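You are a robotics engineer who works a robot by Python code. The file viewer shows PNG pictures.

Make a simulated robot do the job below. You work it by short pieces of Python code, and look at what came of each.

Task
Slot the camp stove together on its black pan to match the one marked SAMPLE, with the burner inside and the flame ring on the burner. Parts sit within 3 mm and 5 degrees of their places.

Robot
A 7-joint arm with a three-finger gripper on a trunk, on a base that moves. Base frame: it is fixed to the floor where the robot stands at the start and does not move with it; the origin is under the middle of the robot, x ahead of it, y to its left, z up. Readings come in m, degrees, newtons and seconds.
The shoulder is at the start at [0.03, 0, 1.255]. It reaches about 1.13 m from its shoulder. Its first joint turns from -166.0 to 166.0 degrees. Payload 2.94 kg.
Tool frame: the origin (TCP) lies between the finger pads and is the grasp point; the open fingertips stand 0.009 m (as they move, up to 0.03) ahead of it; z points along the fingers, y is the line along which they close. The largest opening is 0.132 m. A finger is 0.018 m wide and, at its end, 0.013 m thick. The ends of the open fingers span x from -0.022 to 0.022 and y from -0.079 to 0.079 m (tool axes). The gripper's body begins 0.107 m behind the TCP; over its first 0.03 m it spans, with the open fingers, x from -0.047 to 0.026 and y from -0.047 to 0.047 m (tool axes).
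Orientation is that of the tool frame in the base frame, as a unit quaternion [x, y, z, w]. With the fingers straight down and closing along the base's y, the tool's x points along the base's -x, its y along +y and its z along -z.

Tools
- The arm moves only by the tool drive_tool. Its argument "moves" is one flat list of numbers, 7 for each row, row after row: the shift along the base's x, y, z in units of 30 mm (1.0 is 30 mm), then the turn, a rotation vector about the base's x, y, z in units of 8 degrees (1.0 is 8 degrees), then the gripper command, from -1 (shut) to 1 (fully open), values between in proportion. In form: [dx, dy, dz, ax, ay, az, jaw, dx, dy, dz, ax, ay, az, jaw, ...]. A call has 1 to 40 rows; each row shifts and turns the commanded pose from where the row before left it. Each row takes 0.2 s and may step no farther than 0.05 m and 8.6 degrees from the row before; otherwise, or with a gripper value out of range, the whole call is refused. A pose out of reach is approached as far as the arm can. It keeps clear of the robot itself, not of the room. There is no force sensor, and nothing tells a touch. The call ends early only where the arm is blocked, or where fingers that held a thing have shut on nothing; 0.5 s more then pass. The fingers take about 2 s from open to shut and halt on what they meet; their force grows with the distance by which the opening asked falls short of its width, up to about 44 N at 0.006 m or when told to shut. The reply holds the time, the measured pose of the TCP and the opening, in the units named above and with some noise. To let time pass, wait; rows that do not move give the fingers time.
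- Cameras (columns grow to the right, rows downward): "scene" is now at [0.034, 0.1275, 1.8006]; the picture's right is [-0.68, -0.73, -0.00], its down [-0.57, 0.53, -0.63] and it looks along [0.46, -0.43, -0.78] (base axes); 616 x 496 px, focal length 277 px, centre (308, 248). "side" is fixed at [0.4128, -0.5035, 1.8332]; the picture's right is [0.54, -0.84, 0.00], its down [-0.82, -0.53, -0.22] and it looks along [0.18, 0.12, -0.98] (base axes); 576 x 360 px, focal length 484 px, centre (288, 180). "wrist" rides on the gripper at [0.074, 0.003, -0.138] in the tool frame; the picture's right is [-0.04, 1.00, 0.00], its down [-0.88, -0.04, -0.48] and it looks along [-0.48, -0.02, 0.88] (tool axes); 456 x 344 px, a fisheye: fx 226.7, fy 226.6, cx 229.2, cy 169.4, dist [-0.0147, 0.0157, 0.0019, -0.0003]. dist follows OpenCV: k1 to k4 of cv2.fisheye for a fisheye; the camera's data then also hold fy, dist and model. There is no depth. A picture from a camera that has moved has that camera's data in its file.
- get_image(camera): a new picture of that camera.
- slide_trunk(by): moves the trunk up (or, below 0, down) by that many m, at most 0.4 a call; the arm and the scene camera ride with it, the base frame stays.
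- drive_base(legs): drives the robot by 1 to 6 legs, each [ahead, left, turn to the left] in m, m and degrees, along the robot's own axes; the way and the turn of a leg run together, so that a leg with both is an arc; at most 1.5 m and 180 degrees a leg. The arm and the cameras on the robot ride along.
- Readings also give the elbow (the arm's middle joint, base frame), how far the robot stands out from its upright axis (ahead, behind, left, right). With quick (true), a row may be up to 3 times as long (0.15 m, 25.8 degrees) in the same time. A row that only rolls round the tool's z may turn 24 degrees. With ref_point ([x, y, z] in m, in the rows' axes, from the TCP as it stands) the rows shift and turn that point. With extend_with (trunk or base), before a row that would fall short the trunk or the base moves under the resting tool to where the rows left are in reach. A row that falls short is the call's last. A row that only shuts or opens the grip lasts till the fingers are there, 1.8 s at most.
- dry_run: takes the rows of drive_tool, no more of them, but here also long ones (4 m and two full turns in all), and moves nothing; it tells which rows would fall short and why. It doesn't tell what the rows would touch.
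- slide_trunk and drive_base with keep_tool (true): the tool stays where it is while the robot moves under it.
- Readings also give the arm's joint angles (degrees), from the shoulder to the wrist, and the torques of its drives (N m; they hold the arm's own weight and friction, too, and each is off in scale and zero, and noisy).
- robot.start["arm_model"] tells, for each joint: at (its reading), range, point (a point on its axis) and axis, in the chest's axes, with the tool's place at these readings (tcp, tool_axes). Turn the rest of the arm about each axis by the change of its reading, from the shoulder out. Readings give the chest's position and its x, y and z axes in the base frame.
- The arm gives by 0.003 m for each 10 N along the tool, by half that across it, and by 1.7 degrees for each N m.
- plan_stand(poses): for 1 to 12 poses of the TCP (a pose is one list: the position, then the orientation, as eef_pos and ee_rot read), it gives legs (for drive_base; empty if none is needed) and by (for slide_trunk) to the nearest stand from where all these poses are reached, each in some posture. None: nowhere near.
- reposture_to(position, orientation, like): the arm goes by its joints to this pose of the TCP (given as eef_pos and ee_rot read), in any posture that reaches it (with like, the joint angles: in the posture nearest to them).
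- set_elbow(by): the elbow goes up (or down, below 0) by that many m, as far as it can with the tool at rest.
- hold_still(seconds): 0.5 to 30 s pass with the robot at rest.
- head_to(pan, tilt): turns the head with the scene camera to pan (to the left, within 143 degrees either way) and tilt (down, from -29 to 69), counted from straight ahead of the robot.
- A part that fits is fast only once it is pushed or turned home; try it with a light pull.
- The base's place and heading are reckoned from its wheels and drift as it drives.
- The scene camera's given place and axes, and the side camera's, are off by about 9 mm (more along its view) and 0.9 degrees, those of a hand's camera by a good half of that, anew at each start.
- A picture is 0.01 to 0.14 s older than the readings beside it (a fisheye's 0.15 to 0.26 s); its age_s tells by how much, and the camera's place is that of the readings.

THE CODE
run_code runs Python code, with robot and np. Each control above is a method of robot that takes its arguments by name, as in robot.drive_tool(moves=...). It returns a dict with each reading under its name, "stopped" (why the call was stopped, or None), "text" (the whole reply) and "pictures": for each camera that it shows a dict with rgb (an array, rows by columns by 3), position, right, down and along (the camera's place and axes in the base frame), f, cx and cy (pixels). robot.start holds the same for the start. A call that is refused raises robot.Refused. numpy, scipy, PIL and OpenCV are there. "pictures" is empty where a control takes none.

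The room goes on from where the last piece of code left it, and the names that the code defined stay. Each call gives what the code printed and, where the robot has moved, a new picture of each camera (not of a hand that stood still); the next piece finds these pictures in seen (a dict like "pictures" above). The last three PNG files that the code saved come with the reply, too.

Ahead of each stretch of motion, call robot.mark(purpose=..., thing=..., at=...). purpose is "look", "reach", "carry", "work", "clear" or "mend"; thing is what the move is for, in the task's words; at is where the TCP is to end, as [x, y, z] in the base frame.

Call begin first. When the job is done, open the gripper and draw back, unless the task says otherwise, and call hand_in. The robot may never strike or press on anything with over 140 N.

Request:
begin()

```text
The code runs in /workdir/runs/start0.
clock: 0.0
eef_pos: [0.1417, -0.4966, 1.0471]
ee_rot: [-0.001, 1.0, 0.001, -0.001]
gripper_width: 0.1324
joint angles: [77.4, 13.0, 25.8, 103.9, 0.0, 37.2, -77.4]
joint torques: [-0.42, -23.01, -19.34, -8.58, 0.2, 0.41, -0.09]
elbow: [0.0804, -0.2166, 1.6221]
trunk travel left (down, up): [-0.319, 0.221]
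robot x, y, heading: [-0.0001, -0.0002, 0.2]
stands out: [0.27, 0.27, 0.27, 0.586]
chest position: [0.0019, -0.0045, 1.2535]
chest axes: [[1.0, 0.0, -0.0014], [0.0, 1.0, 0.0028], [0.0014, -0.0028, 1.0]]
head pan, tilt: [-43.0, 51.0]
at 0 s; pictures: scene, wrist, side
```

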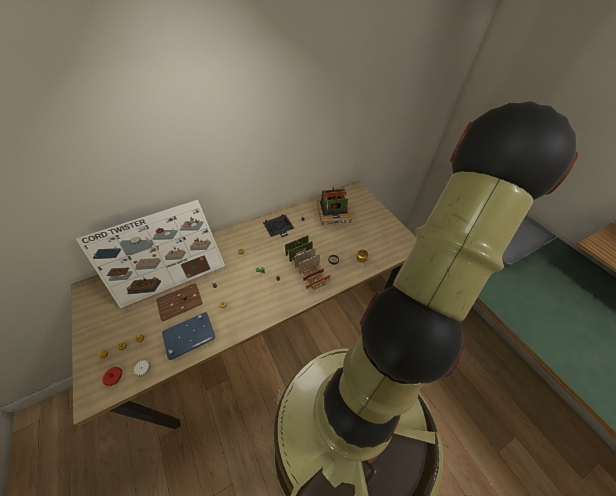

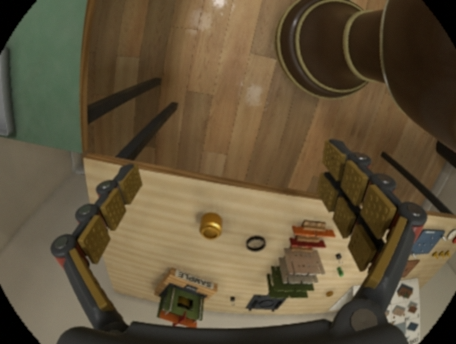

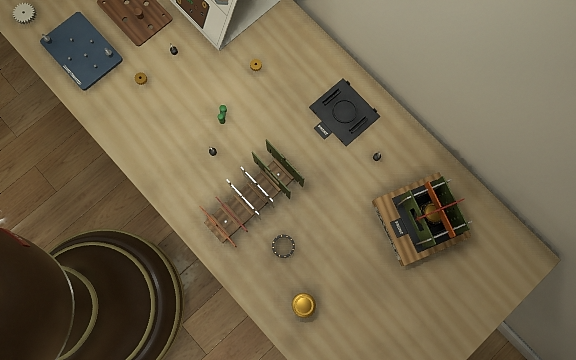

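```python
from PIL import Image
import cv2, json
print(robot.start.keys())
print(robot.start['text'])
print(robot.start['arm_model'])
P=robot.start['pictures']
for k,v in P.items():
    print(k,{a:b for a,b in v.items() if a!='rgb'})
def crop(p,x0,y0,x1,y1,s,name):
    im=Image.fromarray(p if isinstance(p,np.ndarray) else p['rgb']).crop((x0,y0,x1,y1)).resize((int((x1-x0)*s),int((y1-y0)*s)),Image.BICUBIC)
    im.save(name)
crop(P['side'],360,160,490,280,8,'a.png')
crop(P['side'],185,125,325,265,7,'b.png')
crop(P['scene'],255,175,385,300,8,'c.png')
```

```text
dict_keys(['stopped', 'text', 'clock', 'eef_pos', 'ee_rot', 'gripper_width', 'joint angles', 'joint torques', 'elbow', 'trunk travel left (down, up)', 'robot x, y, heading', 'stands out', 'chest position', 'chest axes', 'head pan, tilt', 'pictures', 'arm_model'])
clock: 0.0
eef_pos: [0.1417, -0.4966, 1.0471]
ee_rot: [-0.001, 1.0, 0.001, -0.001]
gripper_width: 0.1324
joint angles: [77.4, 13.0, 25.8, 103.9, 0.0, 37.2, -77.4]
joint torques: [-0.42, -23.01, -19.34, -8.58, 0.2, 0.41, -0.09]
elbow: [0.0804, -0.2166, 1.6221]
trunk travel left (down, up): [-0.319, 0.221]
robot x, y, heading: [-0.0001, -0.0002, 0.2]
stands out: [0.27, 0.27, 0.27, 0.586]
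chest position: [0.0019, -0.0045, 1.2535]
chest axes: [[1.0, 0.0, -0.0014], [0.0, 1.0, 0.0028], [0.0014, -0.0028, 1.0]]
head pan, tilt: [-43.0, 51.0]
{'at': [77.37, 13.02, 25.77, 103.92, -0.01, 37.19, -77.36], 'range': [[-164.0, 164.0], [-84.0, 118.0], [-26.0, 95.0], [2.0, 147.0], [-164.0, 164.0], [-115.0, 115.0], [-172.0, 172.0]], 'point': [[0.0285, 0.0031, -0.1769], [0.0283, 0.0036, 0.0011], [0.039, -0.045, 0.2191], [0.0765, -0.2129, 0.3679], [0.1014, -0.3235, 0.2883], [0.1388, -0.4901, 0.0656], [0.139, -0.4904, -0.0044]], 'axis': [[0.0014, -0.0028, -1.0], [0.9758, 0.2186, 0.0007], [0.9758, 0.2186, 0.0007], [0.9758, 0.2186, 0.0007], [0.1335, -0.5935, -0.7936], [0.9758, 0.2187, 0.0006], [0.0017, -0.0047, -1.0]], 'slides': [False, False, False, False, False, False, False], 'tcp': [0.1393, -0.4913, -0.2024], 'tool_axes': [[-1.0, 0.0, -0.0017], [0.0, 1.0, -0.0047], [0.0017, -0.0047, -1.0]]}
scene {'position': array([0.034 , 0.1275, 1.8006]), 'right': array([-0.6821, -0.7313, -0.0012]), 'down': array([-0.5691,  0.5318, -0.6271]), 'along': array([ 0.4592, -0.4271, -0.7789]), 'f': 276.6, 'cx': 308.0, 'cy': 248.0, 'age_s': 0.042}
wrist {'position': array([ 0.0692, -0.4957,  1.1863]), 'right': array([0.04  , 0.9992, 0.0027]), 'down': array([ 0.8781, -0.0364,  0.4773]), 'along': array([ 0.4769, -0.0167, -0.8788]), 'f': 226.7, 'cx': 229.2, 'cy': 169.4, 'fy': 226.6, 'dist': array([-0.0147,  0.0157,  0.0019, -0.0003]), 'model': 'fisheye', 'age_s': 0.166}
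side {'position': array([ 0.4128, -0.5035,  1.8332]), 'right': array([ 0.5429, -0.8398,  0.    ]), 'down': array([-0.8197, -0.5299, -0.2176]), 'along': array([ 0.1828,  0.1181, -0.976 ]), 'f': 484.4, 'cx': 288.0, 'cy': 180.0, 'age_s': 0.024}
at 0 s; pictures: a.png, b.png, c.png
```

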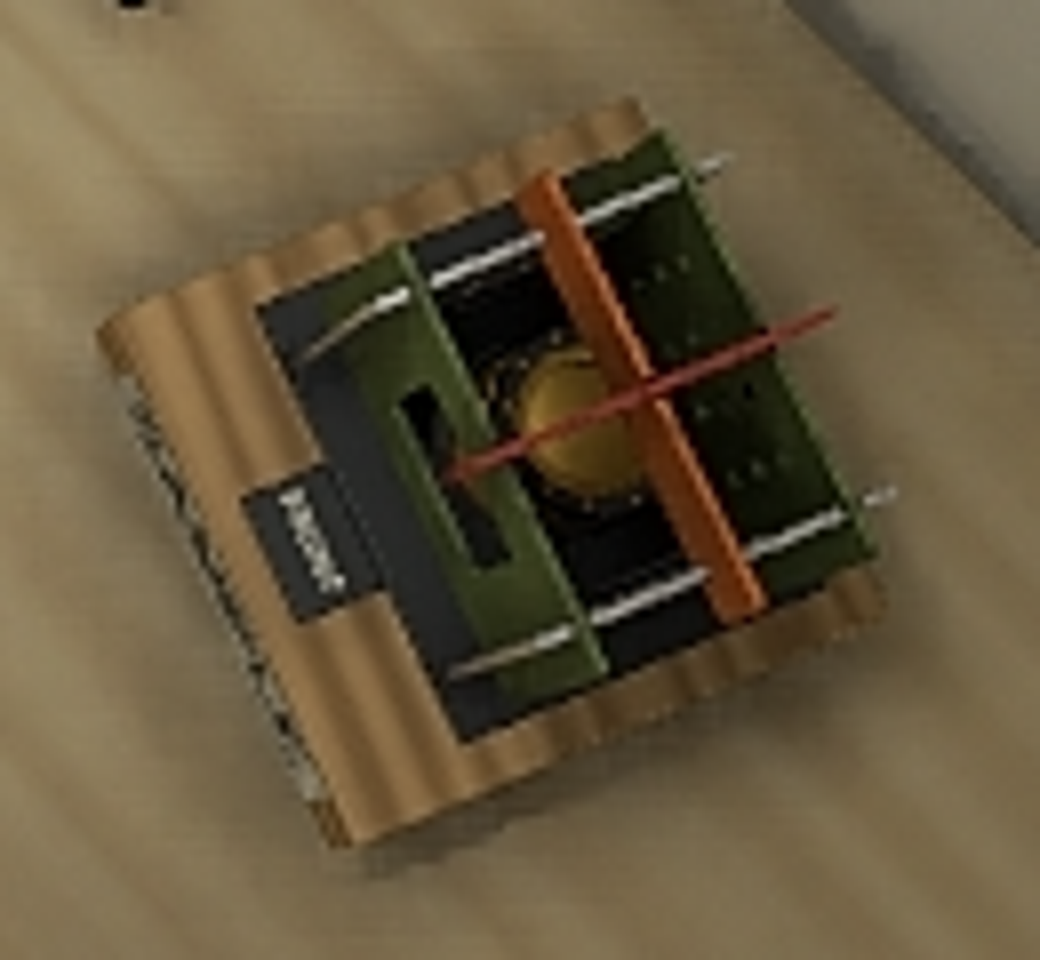

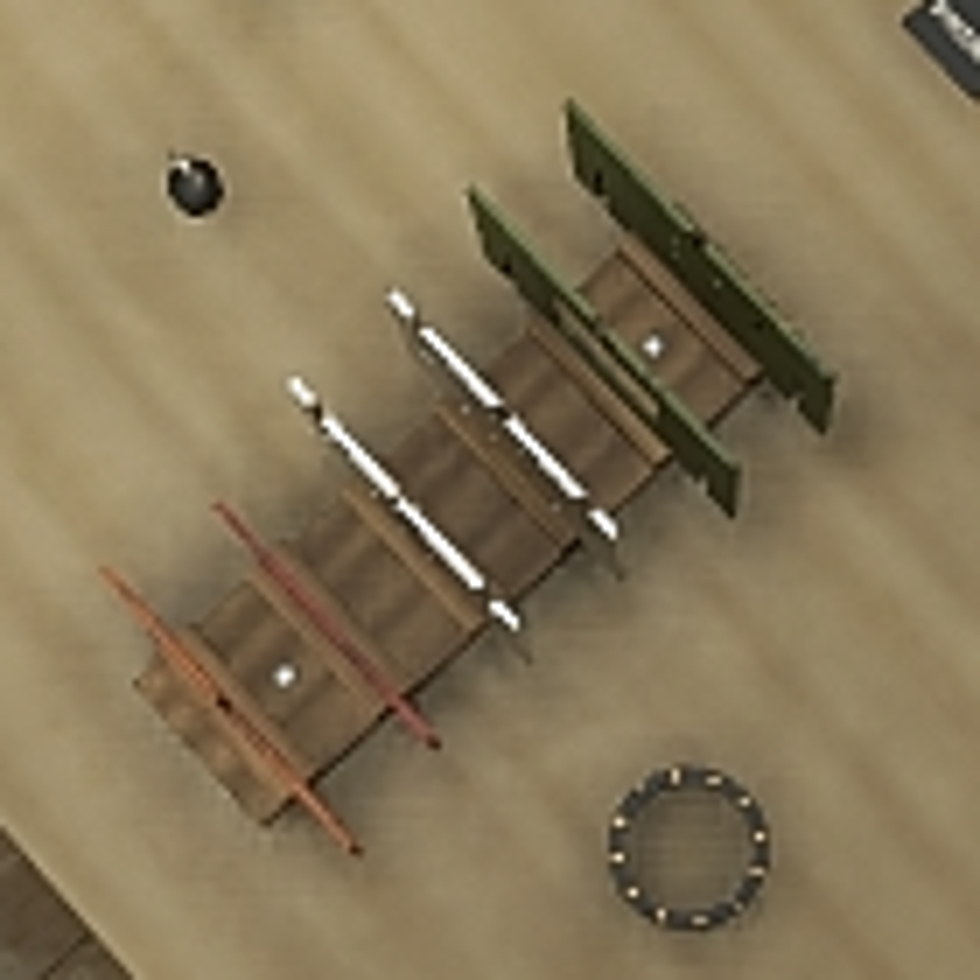

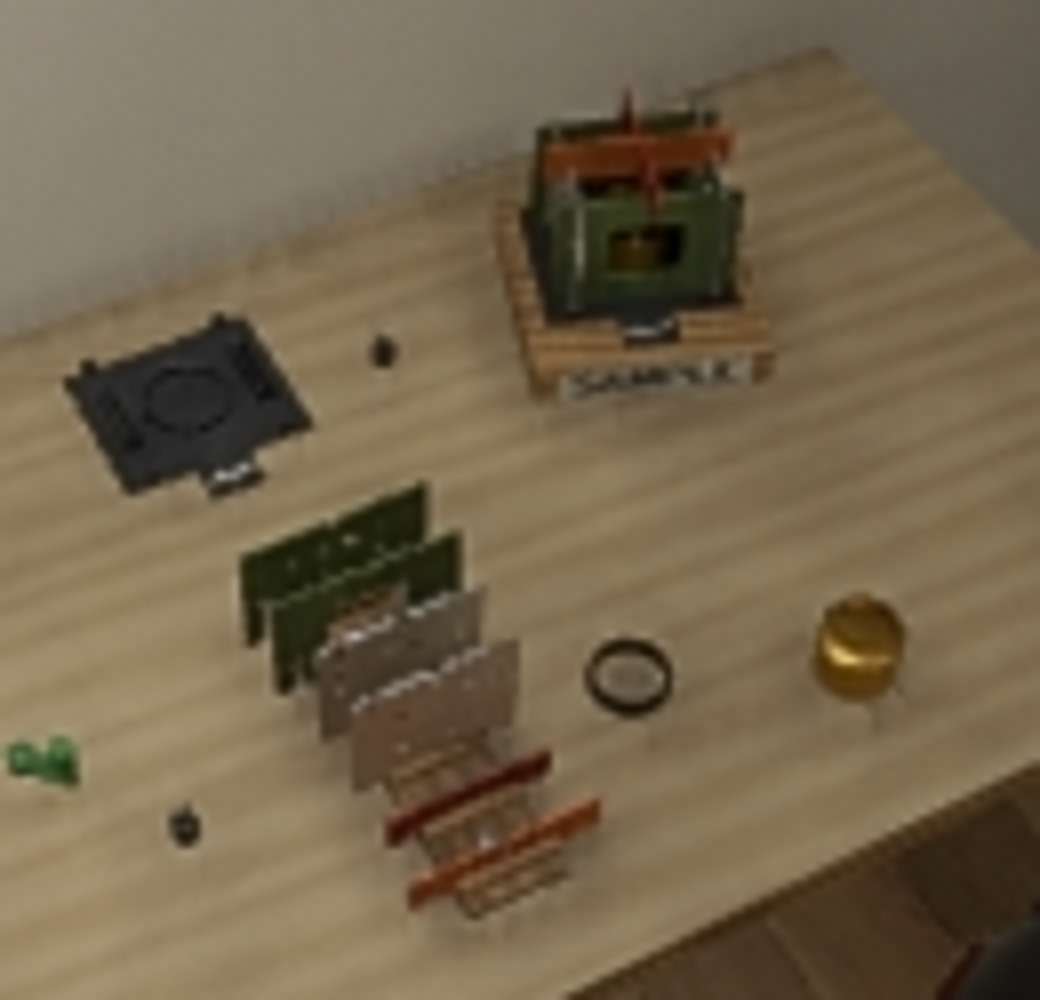

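```python
from scipy.spatial.transform import Rotation as Rot
from scipy.optimize import least_squares
def grab(cam,n=8):
    acc=None; rs=[]
    for i in range(n):
        r=robot.get_image(camera=cam); p=r['pictures'][cam]; rs.append(r)
        acc=p['rgb'].astype(float) if acc is None else acc+p['rgb']
    q=dict(p); q['f32']=acc/n; q['rgb']=np.clip(acc/n+.5,0,255).astype(np.uint8)
    for k in ['position','right','down','along']:
        q[k]=np.mean([r['pictures'][cam][k] for r in rs],0)
    q['rs']=[{a:b for a,b in r.items() if a!='pictures'} for r in rs]
    return q
r=robot.get_image(camera='wrist'); print(r.keys(), r['text'])
S0=grab('side',12); C0=grab('scene',12); W0=grab('wrist',12)
for r in W0['rs'][:3]: print(r)
def cropg(p,x0,y0,x1,y1,s,name,gamma=1.0,grid=None,pts=None,gain=1.0):
    a=p if isinstance(p,np.ndarray) else p.get('f32',p['rgb'])
    a=np.clip((np.asarray(a,float)/255*gain),0,1)**gamma*255
    a=cv2.resize(a[y0:y1,x0:x1].astype(np.float32),None,fx=s,fy=s,interpolation=cv2.INTER_CUBIC)
    a=np.ascontiguousarray(np.clip(a,0,255).astype(np.uint8))
    if grid:
        for x in range((x0//grid+1)*grid,x1,grid):
            X=int((x-x0+.5)*s); cv2.line(a,(X,0),(X,8),(0,255,255),1); cv2.putText(a,str(x),(X-12,20),0,0.4,(0,255,255),1)
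            for y in range((y0//grid+1)*grid,y1,grid):
                cv2.circle(a,(X,int((y-y0+.5)*s)),1,(0,255,255),-1)
        for y in range((y0//grid+1)*grid,y1,grid):
            Y=int((y-y0+.5)*s); cv2.line(a,(0,Y),(8,Y),(0,255,255),1); cv2.putText(a,str(y),(10,Y+4),0,0.4,(0,255,255),1)
    if pts is not None:
        for q in pts:
            q=np.atleast_2d(q); Q=((q-[x0,y0]+.5)*s-.5)
            if len(q)==1: cv2.drawMarker(a,tuple(int(round(v)) for v in Q[0]),(255,0,255),cv2.MARKER_CROSS,9,1)
            else: cv2.polylines(a,[np.round(Q*16).astype(np.int32)],False,(255,0,255),1,cv2.LINE_AA,4)
    if name: Image.fromarray(a).save(name)
    return a
cropg(S0,300,70,390,155,11,'a.png',0.6,10)
cropg(W0,140,200,350,335,5,'b.png',0.8,10)
cropg(C0,310,180,360,230,20,'c.png',0.7,10)
```

```text
dict_keys(['stopped', 'text', 'taken', 'pictures']) taken
{'stopped': None, 'text': 'taken', 'taken': ''}
{'stopped': None, 'text': 'taken', 'taken': ''}
{'stopped': None, 'text': 'taken', 'taken': ''}
at 0 s; pictures: a.png, b.png, c.png
```

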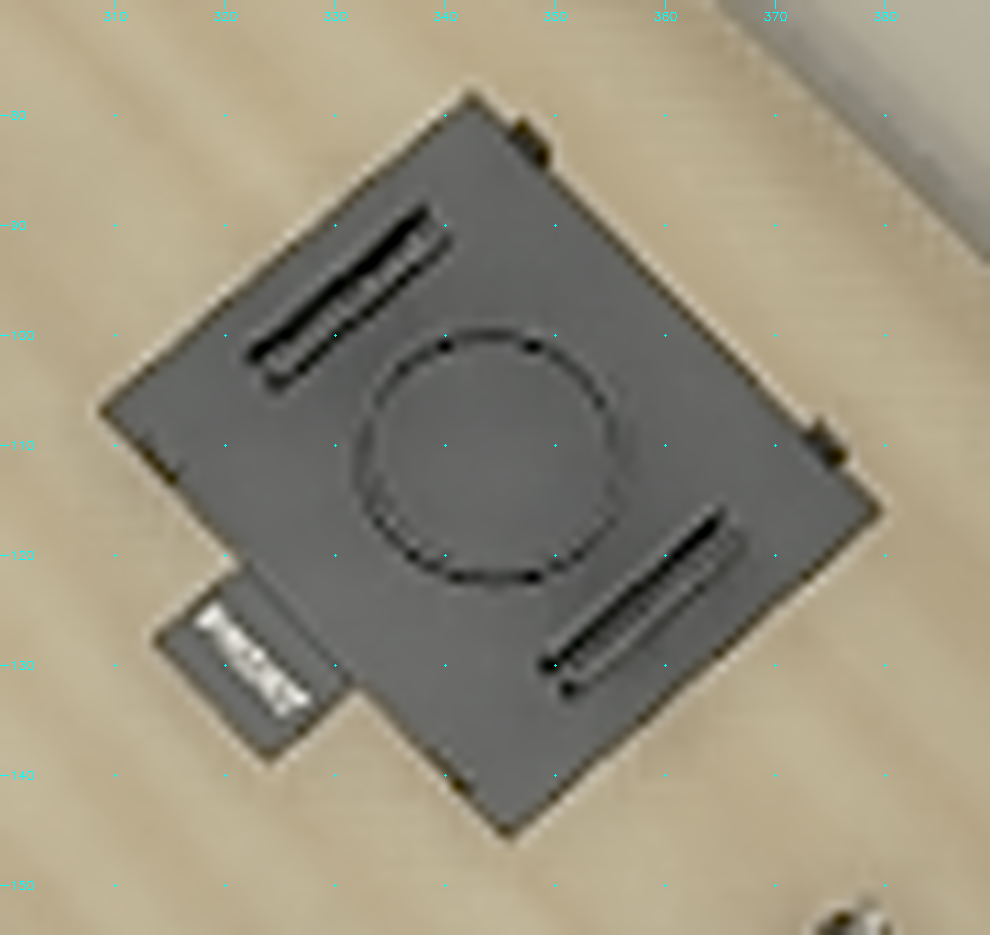

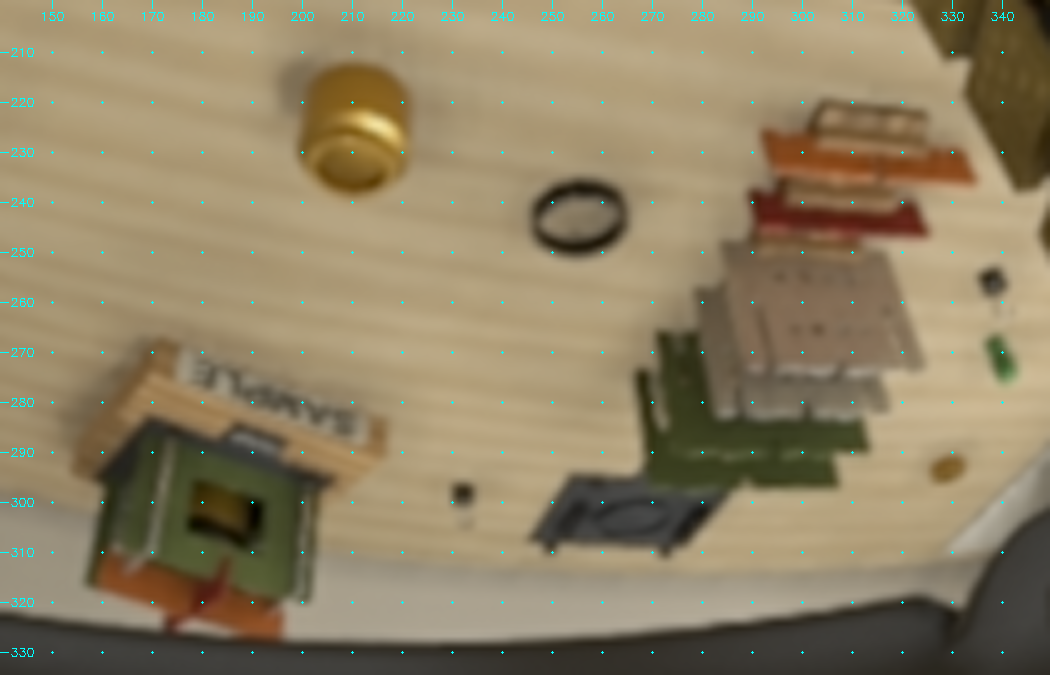

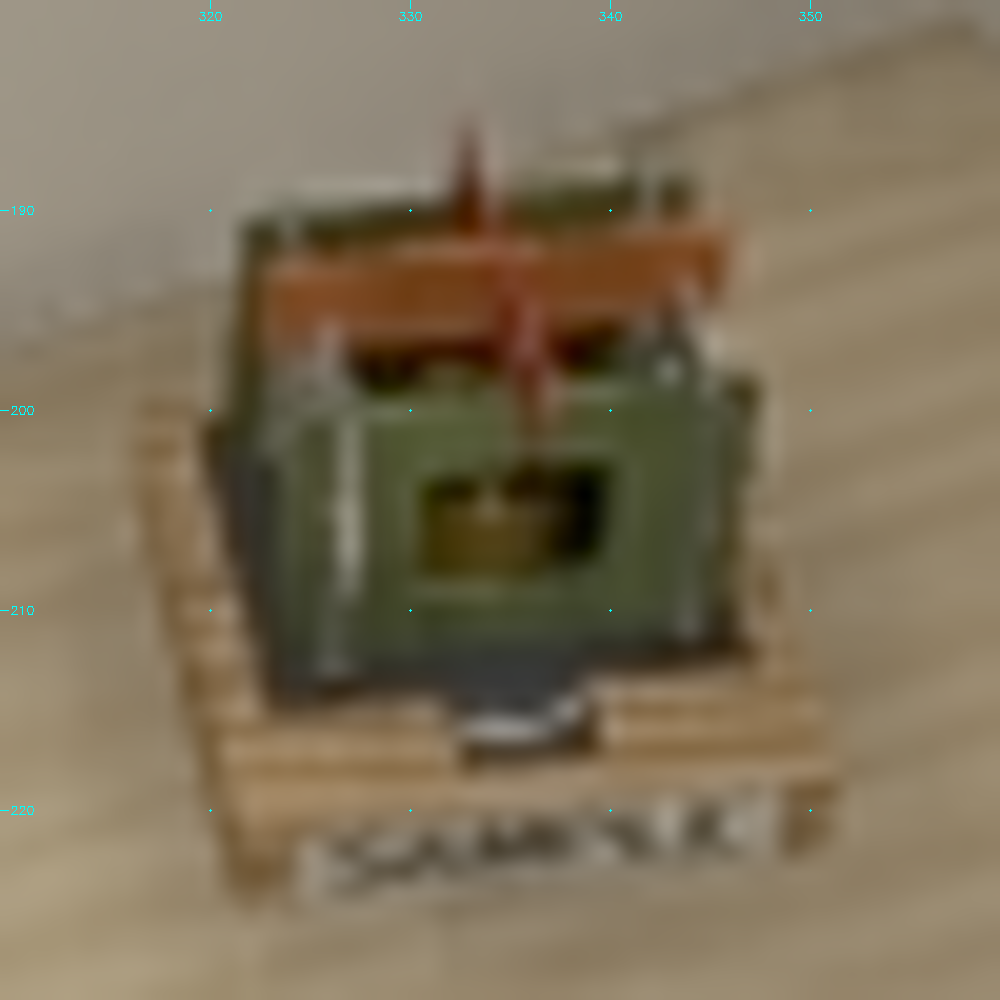

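```python
def Rc(p): 
    M=np.array([p['right'],p['down'],p['along']]).T
    u,s,vt=np.linalg.svd(M); return u@vt
def proj(p,X):
    X=np.asarray(X,float); c=(X-p['position'])@Rc(p)
    if p.get('model')=='fisheye':
        r=np.hypot(c[...,0],c[...,1]); th=np.arctan2(r,c[...,2]); k=p['dist']
        td=th*(1+k[0]*th**2+k[1]*th**4+k[2]*th**6+k[3]*th**8); s=td/np.maximum(r,1e-12)
        return np.stack([p['f']*c[...,0]*s+p['cx'],p['fy']*c[...,1]*s+p['cy']],-1)
    return np.stack([p['f']*c[...,0]/c[...,2]+p['cx'],p['f']*c[...,1]/c[...,2]+p['cy']],-1)
def ray(p,uv):
    uv=np.asarray(uv,float); x=(uv[...,0]-p['cx'])/p['f']; y=(uv[...,1]-p['cy'])/p.get('fy',p['f'])
    if p.get('model')=='fisheye':
        td=np.hypot(x,y); th=td.copy(); k=p['dist']
        for i in range(12): th=td/(1+k[0]*th**2+k[1]*th**4+k[2]*th**6+k[3]*th**8)
        s=np.sin(th)/np.maximum(td,1e-12); c=np.stack([x*s,y*s,np.cos(th)],-1)
    else:
        c=np.stack([x,y,np.ones_like(x)],-1); c/=np.linalg.norm(c,axis=-1,keepdims=True)
    return c@Rc(p).T
def onz(p,uv,z):
    d=ray(p,uv); t=(z-p['position'][2])/d[...,2]; return p['position']+d*np.asarray(t)[...,None]
def tri(obs):
    A=np.zeros((3,3)); b=np.zeros(3)
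    for p,uv in obs:
        d=ray(p,uv); M=np.eye(3)-np.outer(d,d); A+=M; b+=M@p['position']
    X=np.linalg.solve(A,b)
    return X,[np.round(proj(p,X)-uv,1) for p,uv in obs]
np.set_printoptions(precision=4,suppress=True,linewidth=150)
print('ring',tri([(S0,(283.2,245.7)),(C0,(333.2,259.2)),(W0,(255.5,243))]))
print('pan c',tri([(S0,(344.2,111)),(C0,(278.2,224.6)),(W0,(266,302.5))]))
print('burner',tri([(S0,(303.5,305)),(C0,(362,255.5)),(W0,(210.5,225))]))
print('knob',tri([(S0,(377,157.5)),(C0,(302.5,218.5)),(W0,(232,298.5))]))
print('knob2',tri([(S0,(212.5,151.5)),(C0,(277.6,278)),(W0,(338,256))]))
print('tablecorner',tri([(S0,(560,260)),(C0,(358,180.7))]))
```

```text
ring (array([ 0.4837, -0.4484,  0.8128]), [array([ 1.1, -1.4]), array([1. , 1.8]), array([-0.4,  2.3])])
pan c (array([ 0.8091, -0.3997,  0.8134]), [array([ 1.2, -1.8]), array([0.7, 2.4]), array([-0.8,  2.2])])
burner (array([ 0.4053, -0.5486,  0.8266]), [array([ 1.3, -1.3]), array([1. , 1.6]), array([-0. ,  2.4])])
knob (array([ 0.7569, -0.515 ,  0.8162]), [array([ 1.3, -2.6]), array([1. , 2.2]), array([-0.6,  1.9])])
knob2 (array([ 0.5718, -0.2058,  0.8156]), [array([ 0.5, -2. ]), array([1.2, 2.1]), array([-0.7,  2.2])])
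tablecorner (array([ 0.7639, -0.9378,  0.8327]), [array([-0.1, -1.6]), array([0.6, 0.1])])
at 0 s; pictures: none, as the robot has not moved
```

```python
def sb(x,y): return (185+x/7-.5,125+y/7-.5)
def sa(x,y): return (360+x/8-.5,160+y/8-.5)
pc=onz(S0,np.array([(342.5,77.8),(379.6,115.8),(345.8,145.7),(308.5,106.8)]),0.815); print('pan',pc, np.linalg.norm(np.diff(np.vstack([pc,pc[:1]]),axis=0),axis=1), pc.mean(0))
for i in range(4):
    d=pc[(i+1)%4]-pc[i]; print(np.degrees(np.arctan2(d[1],d[0])))
for n,a,b,z in [('gB',(570,100),(838,380),.90),('gF',(470,187),(740,470),.90),('s2',(392,292),(617,535),.9),('s1',(291,380),(519,628),.9),('red',(216,505),(438,747),.85),('or',(102,568),(360,853),.85)]:
    A=onz(S0,sb(*a),z);B=onz(S0,sb(*b),z);d=A-B
    print(n,(A+B)/2,np.linalg.norm(d),np.degrees(np.arctan2(d[1],d[0])))
for n,a,b,z in [('gF',(400,240),(608,668),.93),('gB',(660,130),(878,552),.93),('or',(548,172),(765,605),.95),('red',(835,313),(455,475),.95)]:
    A=onz(S0,sa(*a),z);B=onz(S0,sa(*b),z);d=A-B
    print(n,(A+B)/2,np.linalg.norm(d),np.degrees(np.arctan2(d[1],d[0])))
print('table edge',onz(S0,np.array([(0,32),(140,190),(285,357),(470,357),(560,260),(300,0)]),0.81))
print('table',onz(C0,np.array([(73,424),(71,284),(358,181),(412,250)]),0.81))
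cropg(W0,0,0,456,344,2.4,'a.png',0.7,20)
cropg(C0,275,228,340,298,15,'b.png',0.7,10)
cropg(S0,190,130,310,255,8,'c.png',0.6,10)
```

```text
pan [[ 0.8691 -0.3552  0.815 ]
 [ 0.8364 -0.4717  0.815 ]
 [ 0.7367 -0.4447  0.815 ]
 [ 0.7686 -0.3279  0.815 ]] [0.121  0.1033 0.1211 0.1041] [ 0.8027 -0.3999  0.815 ]
-105.65482703494597
164.84806909982004
74.71421235080501
-15.230577993150176
gB [ 0.6209 -0.3616  0.9   ] 0.11246225798479423 75.69282952229105
gF [ 0.5839 -0.3522  0.9   ] 0.11283684873009699 75.96282564523062
s2 [ 0.548  -0.3421  0.9   ] 0.09505327291914832 75.47435671206259
s1 [ 0.5113 -0.3331  0.9   ] 0.09612033719298342 75.63849185580936
red [ 0.4741 -0.3251  0.85  ] 0.09776199087107447 75.95258401929976
or [ 0.4385 -0.3155  0.85  ] 0.11383390727907597 75.92451254374204
gF [ 0.6609 -0.6438  0.93  ] 0.10996599185508424 55.75209575740169
gB [ 0.7184 -0.6831  0.93  ] 0.11031066520715022 56.34354013988623
or [ 0.6878 -0.6627  0.95  ] 0.10978213010098795 55.97791631922483
red [ 0.685  -0.6618  0.95  ] 0.09774264802891408 -34.39815928123246
table edge [[ 0.537   0.3732  0.81  ]
 [ 0.4128 -0.1239  0.81  ]
 [ 0.2964 -0.5716  0.81  ]
 [ 0.4974 -0.8826  0.81  ]
 [ 0.769  -0.9494  0.81  ]
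 [ 0.9852 -0.1672  0.81  ]]
table [[ 0.6035  0.5758  0.81  ]
 [ 1.1514  0.4372  0.81  ]
 [ 0.7823 -0.9592  0.81  ]
 [ 0.285  -0.7548  0.81  ]]
at 0 s; pictures: a.png, b.png, c.png
```

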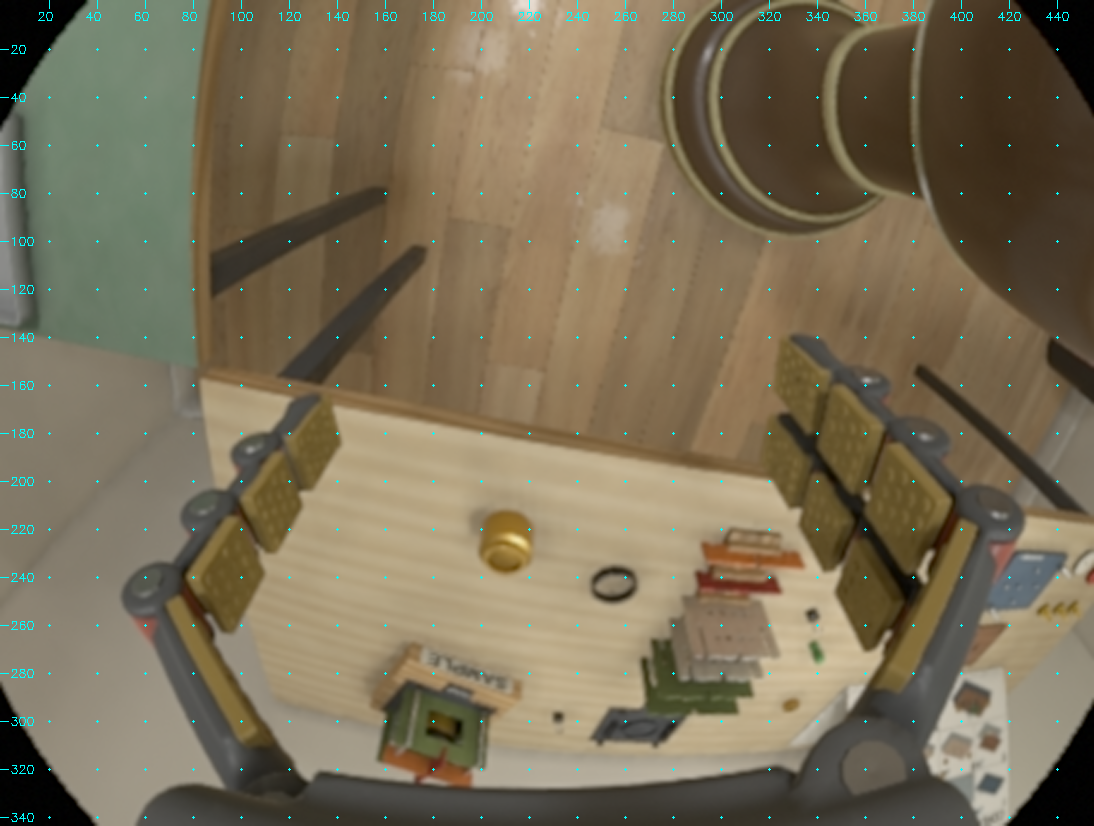

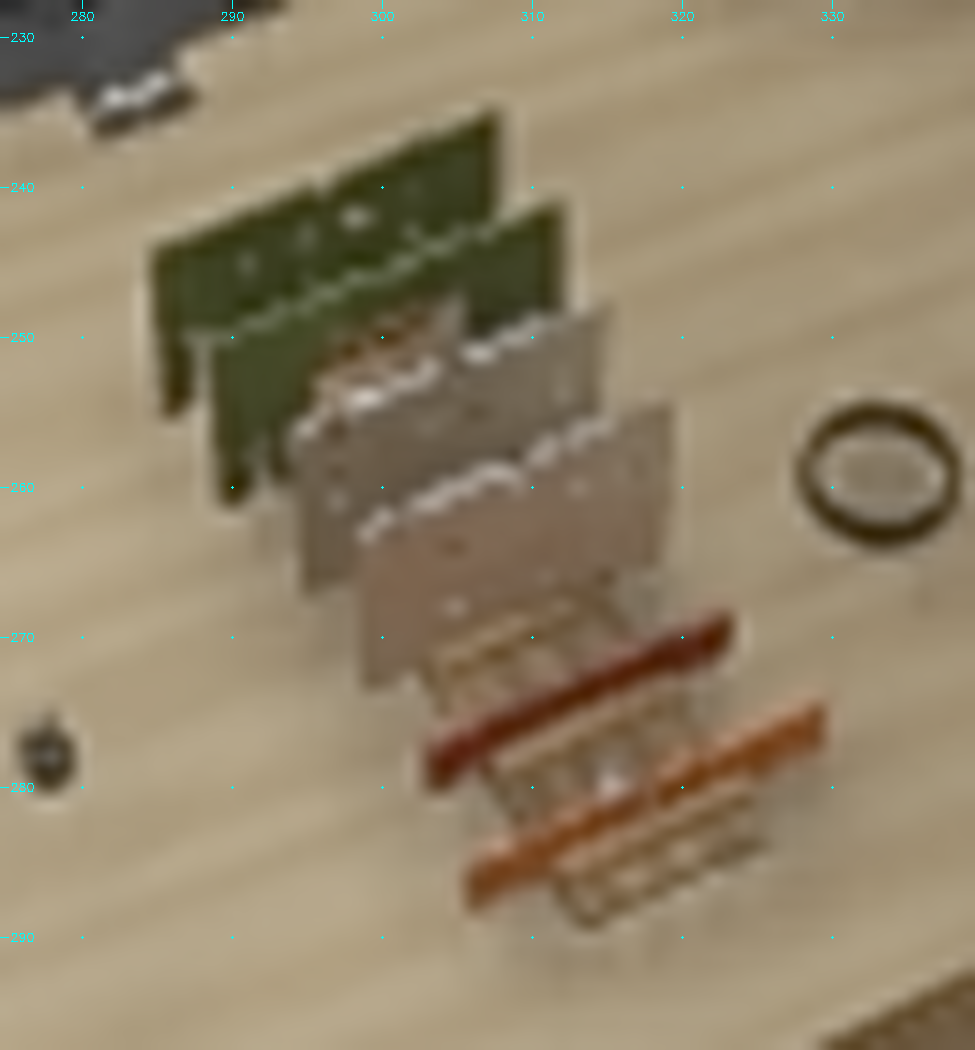

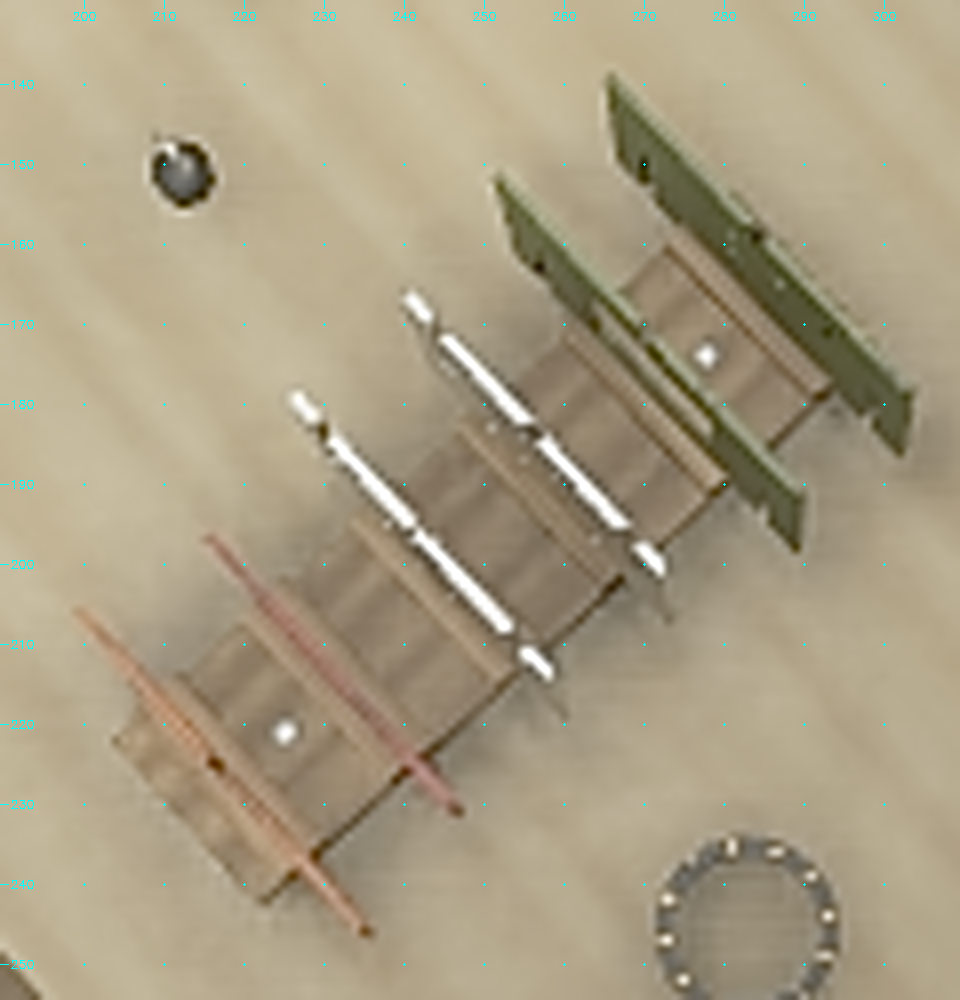

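```python
def Ryaw(a):  # a=0: tool x along -x, closing along y
    return Rot.from_euler('z',a,degrees=True)*Rot.from_quat([0,1,0,0])
def pose(p,a): return list(map(float,p))+list(map(float,Ryaw(a).as_quat()))
poses=[pose([0.806,-0.40,0.84],-15),pose([0.806,-0.40,1.05],-105),pose([0.44,-0.315,0.84],-105),pose([0.405,-0.549,0.83],-15),pose([0.62,-0.36,1.02],-105),pose([0.69,-0.66,1.05],-34)]
print(robot.plan_stand(poses=poses))
AM=robot.start['arm_model']
def fk(q):
    R=np.eye(3); t=np.zeros(3); pts=[]
    for i in range(7):
        a=np.array(AM['axis'][i]); p=np.array(AM['point'][i]); pts.append(R@p+t)
        Ri=Rot.from_rotvec(a/np.linalg.norm(a)*np.radians(q[i]-AM['at'][i])).as_matrix()
        t=t+R@(p-Ri@p); R=R@Ri
    return R@np.array(AM['tcp'])+t, R@np.array(AM['tool_axes']).T, np.array(pts)
pts=np.array(AM['point']); print(np.linalg.norm(np.diff(pts,axis=0),axis=1))
cropg(C0,0,0,616,496,1.8,'a.png',0.6,50)
```

```text
{'stopped': None, 'text': 'legs: [[0.15, -0.225, 0.0]]\nby: 0.0', 'legs': [[0.15, -0.225, 0.0]], 'by': 0.0, 'pictures': {}}
[0.178  0.2236 0.2275 0.1385 0.2806 0.07  ]
at 0 s; pictures: scene, wrist, side, a.png
```

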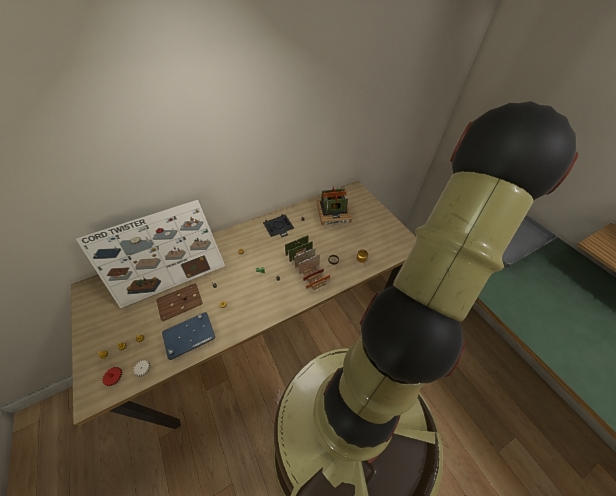

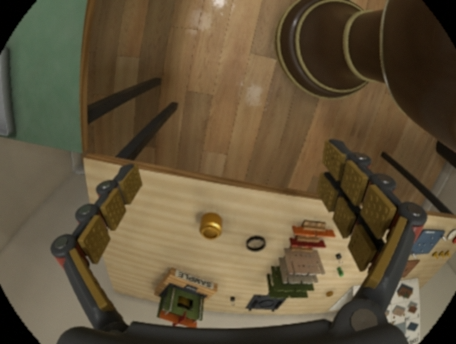

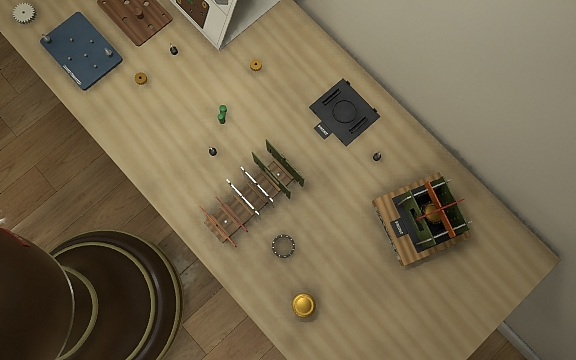

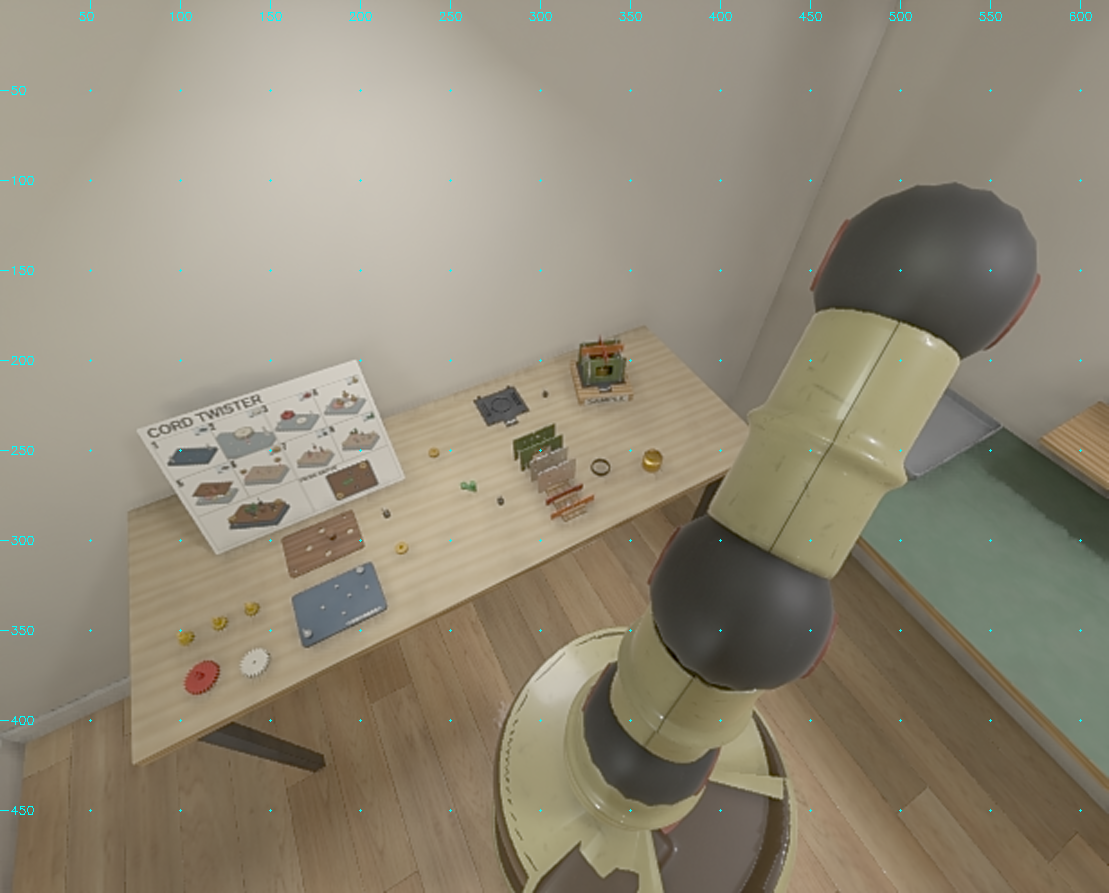

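```python
robot.mark(purpose='reach',thing='burner',at=[0.217,-0.742,1.047])
r=robot.drive_base(legs=[[0.075,-0.245,0]])
print(r['text'], r['stopped'])
last=r
W1=grab('wrist',10); C1=grab('scene',10)
print({a:b for a,b in W1.items() if a not in('rgb','f32','rs')})
for i in range(4):
    p=robot.get_image(camera='wrist')['pictures']['wrist']; print(p['position'],p['right'],p['along'])
cropg(C1,200,150,400,330,5,'a.png',0.7,10)
```

```text
clock: 2.0
eef_pos: [0.2175, -0.7369, 1.0493]
ee_rot: [-0.001, 1.0, -0.001, 0.0]
gripper_width: 0.1324
joint angles: [77.3, 12.6, 25.8, 104.3, -0.1, 37.2, -77.3]
joint torques: [-0.96, -22.47, -19.25, -8.82, 0.25, 0.36, -0.05]
elbow: [0.1526, -0.4592, 1.6242]
trunk travel left (down, up): [-0.319, 0.221]
robot x, y, heading: [0.0754, -0.2461, 0.1]
stands out: [0.27, 0.287, 0.27, 0.581]
chest position: [0.0757, -0.2467, 1.2542]
chest axes: [[1.0, 0.0034, -0.0008], [-0.0034, 1.0, 0.0011], [0.0008, -0.0011, 1.0]]
head pan, tilt: [-43.0, 51.0] None
{'position': array([ 0.1433, -0.7342,  1.1888]), 'right': array([ 0.0388,  0.9992, -0.0012]), 'down': array([ 0.8796, -0.0337,  0.4745]), 'along': array([ 0.4741, -0.0195, -0.8803]), 'f': 226.7, 'cx': 229.2, 'cy': 169.4, 'fy': 226.6, 'dist': array([-0.0147,  0.0157,  0.0019, -0.0003]), 'model': 'fisheye', 'age_s': 0.164}
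[ 0.1433 -0.7342  1.1888] [ 0.0388  0.9992 -0.0012] [ 0.4741 -0.0195 -0.8803]
[ 0.1433 -0.7342  1.1888] [ 0.0388  0.9992 -0.0012] [ 0.4741 -0.0195 -0.8803]
[ 0.1433 -0.7342  1.1888] [ 0.0388  0.9992 -0.0012] [ 0.4741 -0.0195 -0.8803]
[ 0.1433 -0.7342  1.1888] [ 0.0388  0.9992 -0.0012] [ 0.4741 -0.0195 -0.8803]
at 2 s; pictures: scene, wrist, side, a.png
```

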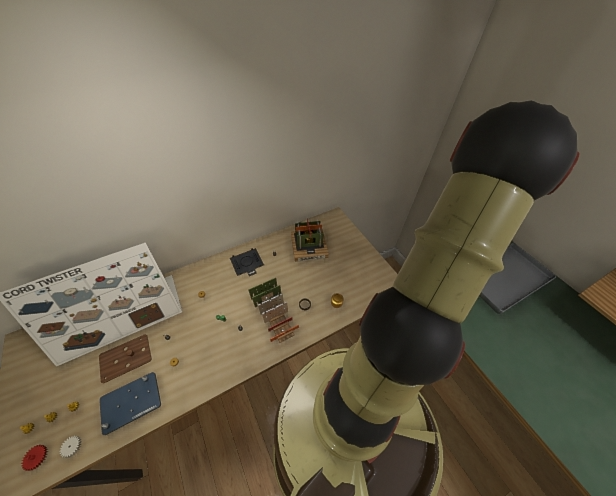

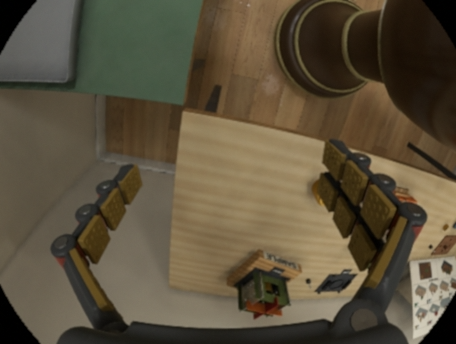

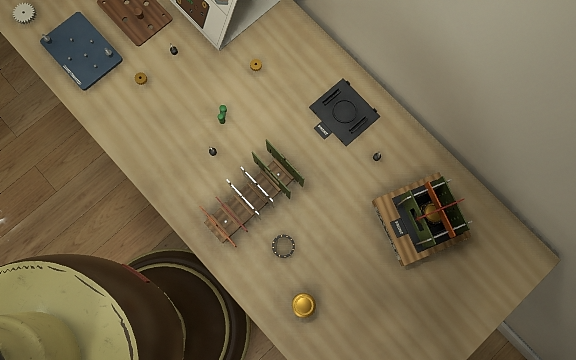

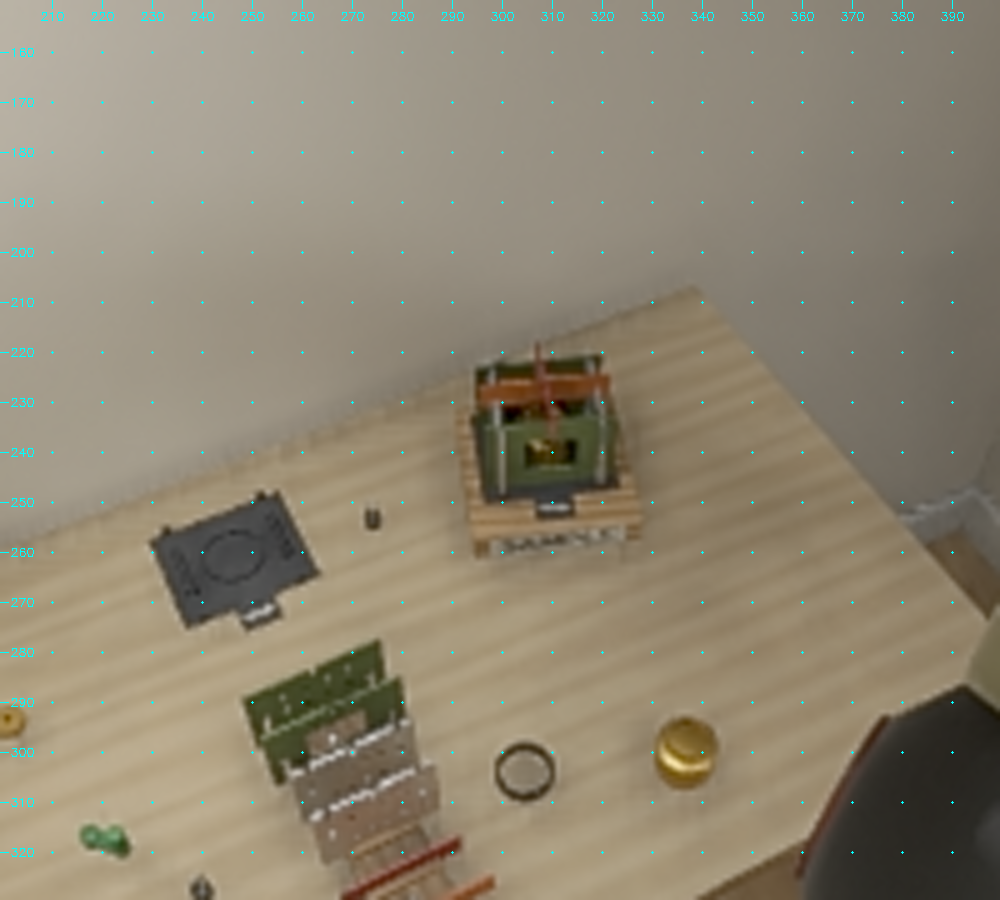

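```python
from scipy.spatial.transform import Slerp
from scipy.interpolate import PchipInterpolator
GW=0.1324
def jaw(w): return float(np.clip(2*w/GW-1,-1,1))
cmd={'p':np.array(last['eef_pos']),'R':Rot.from_quat(last['ee_rot']),'w':GW}
LOG=[]; V={}
def mkrows(wps,vmax=0.04,amax=7.5,nmin=1,ease=True,blend=0.03):
    # wps: list of (pos,Rot,width); corners are rounded by 'blend'
    ps=[cmd['p']]+[np.array(w[0],float) for w in wps]; Rs=[cmd['R']]+[w[1] for w in wps]; ws=[cmd['w']]+[w[2] for w in wps]
    T=[0]
    for i in range(len(wps)):
        T.append(T[-1]+max(np.linalg.norm(ps[i+1]-ps[i])/vmax,np.degrees((Rs[i+1]*Rs[i].inv()).magnitude())/amax,1e-3))
    T=np.array(T); ps=np.array(ps); sl=Slerp(T,Rot.concatenate(Rs))
    def pos(t):
        p=np.array([np.interp(t,T,ps[:,k]) for k in range(3)])
        for i in range(1,len(T)-1):
            v0=(ps[i]-ps[i-1])/(T[i]-T[i-1]); v1=(ps[i+1]-ps[i])/(T[i+1]-T[i])
            h=min(blend/vmax,(T[i]-T[i-1])/2,(T[i+1]-T[i])/2)
            if abs(t-T[i])<h: p=p+(v1-v0)*(h-abs(t-T[i]))**2/(4*h)
        return p
    n=max(nmin,int(np.ceil(T[-1])))
    while True:
        w=np.ones(n)
        if ease and n>=3:
            w[0]=.5; w[-1]=.35
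            if n>=5: w[-2]=.7
        if T[-1]/w.sum()<=1.0001: break
        n+=1
    ts=np.clip(np.cumsum(w)/w.sum()*T[-1],0,T[-1]); rows=[]; p0=ps[0]; R0=Rs[0]
    for t in ts:
        p=pos(t); R=sl(t)
        rows+=list((p-p0)/0.03)+list(np.degrees((R*R0.inv()).as_rotvec())/8)+[jaw(np.interp(t,T,ws))]; p0=p; R0=R
    return [float(x) for x in rows]
def report(r):
    e=np.array(r['eef_pos'])-cmd['p']; a=np.degrees((Rot.from_quat(r['ee_rot'])*cmd['R'].inv()).as_rotvec())
    print('t',r['clock'],'pos',np.array(r['eef_pos']),'err mm',np.round(e*1000,1),'deg',np.round(a,2),'w',r['gripper_width'],'stopped',r['stopped'])
    print('   q',r['joint angles'],'tau',r['joint torques'],'chest',r['chest position'])
def go(wps,dry=False,**kw):
    global last
    rows=mkrows(wps,**kw)
    if dry: print(len(rows)//7,robot.dry_run(moves=rows)['text']); return
    r=robot.drive_tool(moves=rows); last=r
    cmd.update(p=np.array(wps[-1][0],float),R=wps[-1][1],w=wps[-1][2])
    LOG.append((dict(cmd),{a:b for a,b in r.items() if a!='pictures'})); report(r)
    if r['stopped']: print(r['text'])
    return r
def view(name,n=10):
    q=grab('wrist',n); q['eef']=np.array(last['eef_pos']); q['quat']=np.array(last['ee_rot']); q['cmd']=dict(cmd); q['read']={a:b for a,b in last.items() if a!='pictures'}; V[name]=q; return q
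W1.update(eef=np.array(last['eef_pos']),quat=np.array(last['ee_rot']),cmd=dict(cmd),read={a:b for a,b in last.items() if a!='pictures'}); V['w1']=W1
print(last['ee_rot'],last['eef_pos'])
tgt=[0.40,-0.55,0.97]
go([(tgt,Ryaw(-40),0.10)],dry=True)
robot.mark(purpose='reach',thing='burner',at=tgt)
r=go([(tgt,Ryaw(-40),0.10)])
print(r['text'])
q=view('w2'); cropg(q,0,0,456,344,2.4,'a.png',0.7,20)
for k,q in V.items():
    Rt=Rot.from_quat(q['quat']).as_matrix(); print(k,(q['position']-q['eef'])@Rt, Rt.T@Rc(q))
```

```text
[-0.001, 1.0, -0.001, 0.0] [0.2175, -0.7369, 1.0493]
9 every row is in reach
t 5.0 pos [ 0.4008 -0.5524  0.9706] err mm [ 0.8 -2.4  0.6] deg [0.15 0.07 0.01] w 0.1014 stopped None
   q [46.5, 10.4, 33.8, 113.1, 0.3, 22.6, -6.5] tau [-0.51, -20.53, -17.6, -5.9, 0.24, 0.41, -0.09] chest [0.077, -0.246, 1.2545]
clock: 5.0
eef_pos: [0.4008, -0.5524, 0.9706]
ee_rot: [0.342, 0.94, 0.001, -0.001]
gripper_width: 0.1014
joint angles: [46.5, 10.4, 33.8, 113.1, 0.3, 22.6, -6.5]
joint torques: [-0.51, -20.53, -17.6, -5.9, 0.24, 0.41, -0.09]
elbow: [0.2598, -0.4077, 1.6076]
joints allow a turn about the tool's z of: [180.0, -160.0]
trunk travel left (down, up): [-0.319, 0.221]
robot x, y, heading: [0.0753, -0.2457, 0.1]
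stands out: [0.39, 0.287, 0.27, 0.374]
chest position: [0.077, -0.246, 1.2545]
chest axes: [[1.0, 0.0035, -0.0028], [-0.0035, 1.0, 0.0015], [0.0028, -0.0015, 1.0]]
head pan, tilt: [-43.0, 51.0]
w1 [ 0.0742  0.0026 -0.1395] [[-0.0409 -0.8795 -0.4741]
 [ 0.9992 -0.0364 -0.0187]
 [-0.0008 -0.4744  0.8803]]
w2 [ 0.0746  0.0032 -0.141 ] [[-0.0455 -0.878  -0.4765]
 [ 0.999  -0.0391 -0.0232]
 [ 0.0018 -0.4771  0.8789]]
at 5 s; pictures: scene, wrist, side, a.png
```

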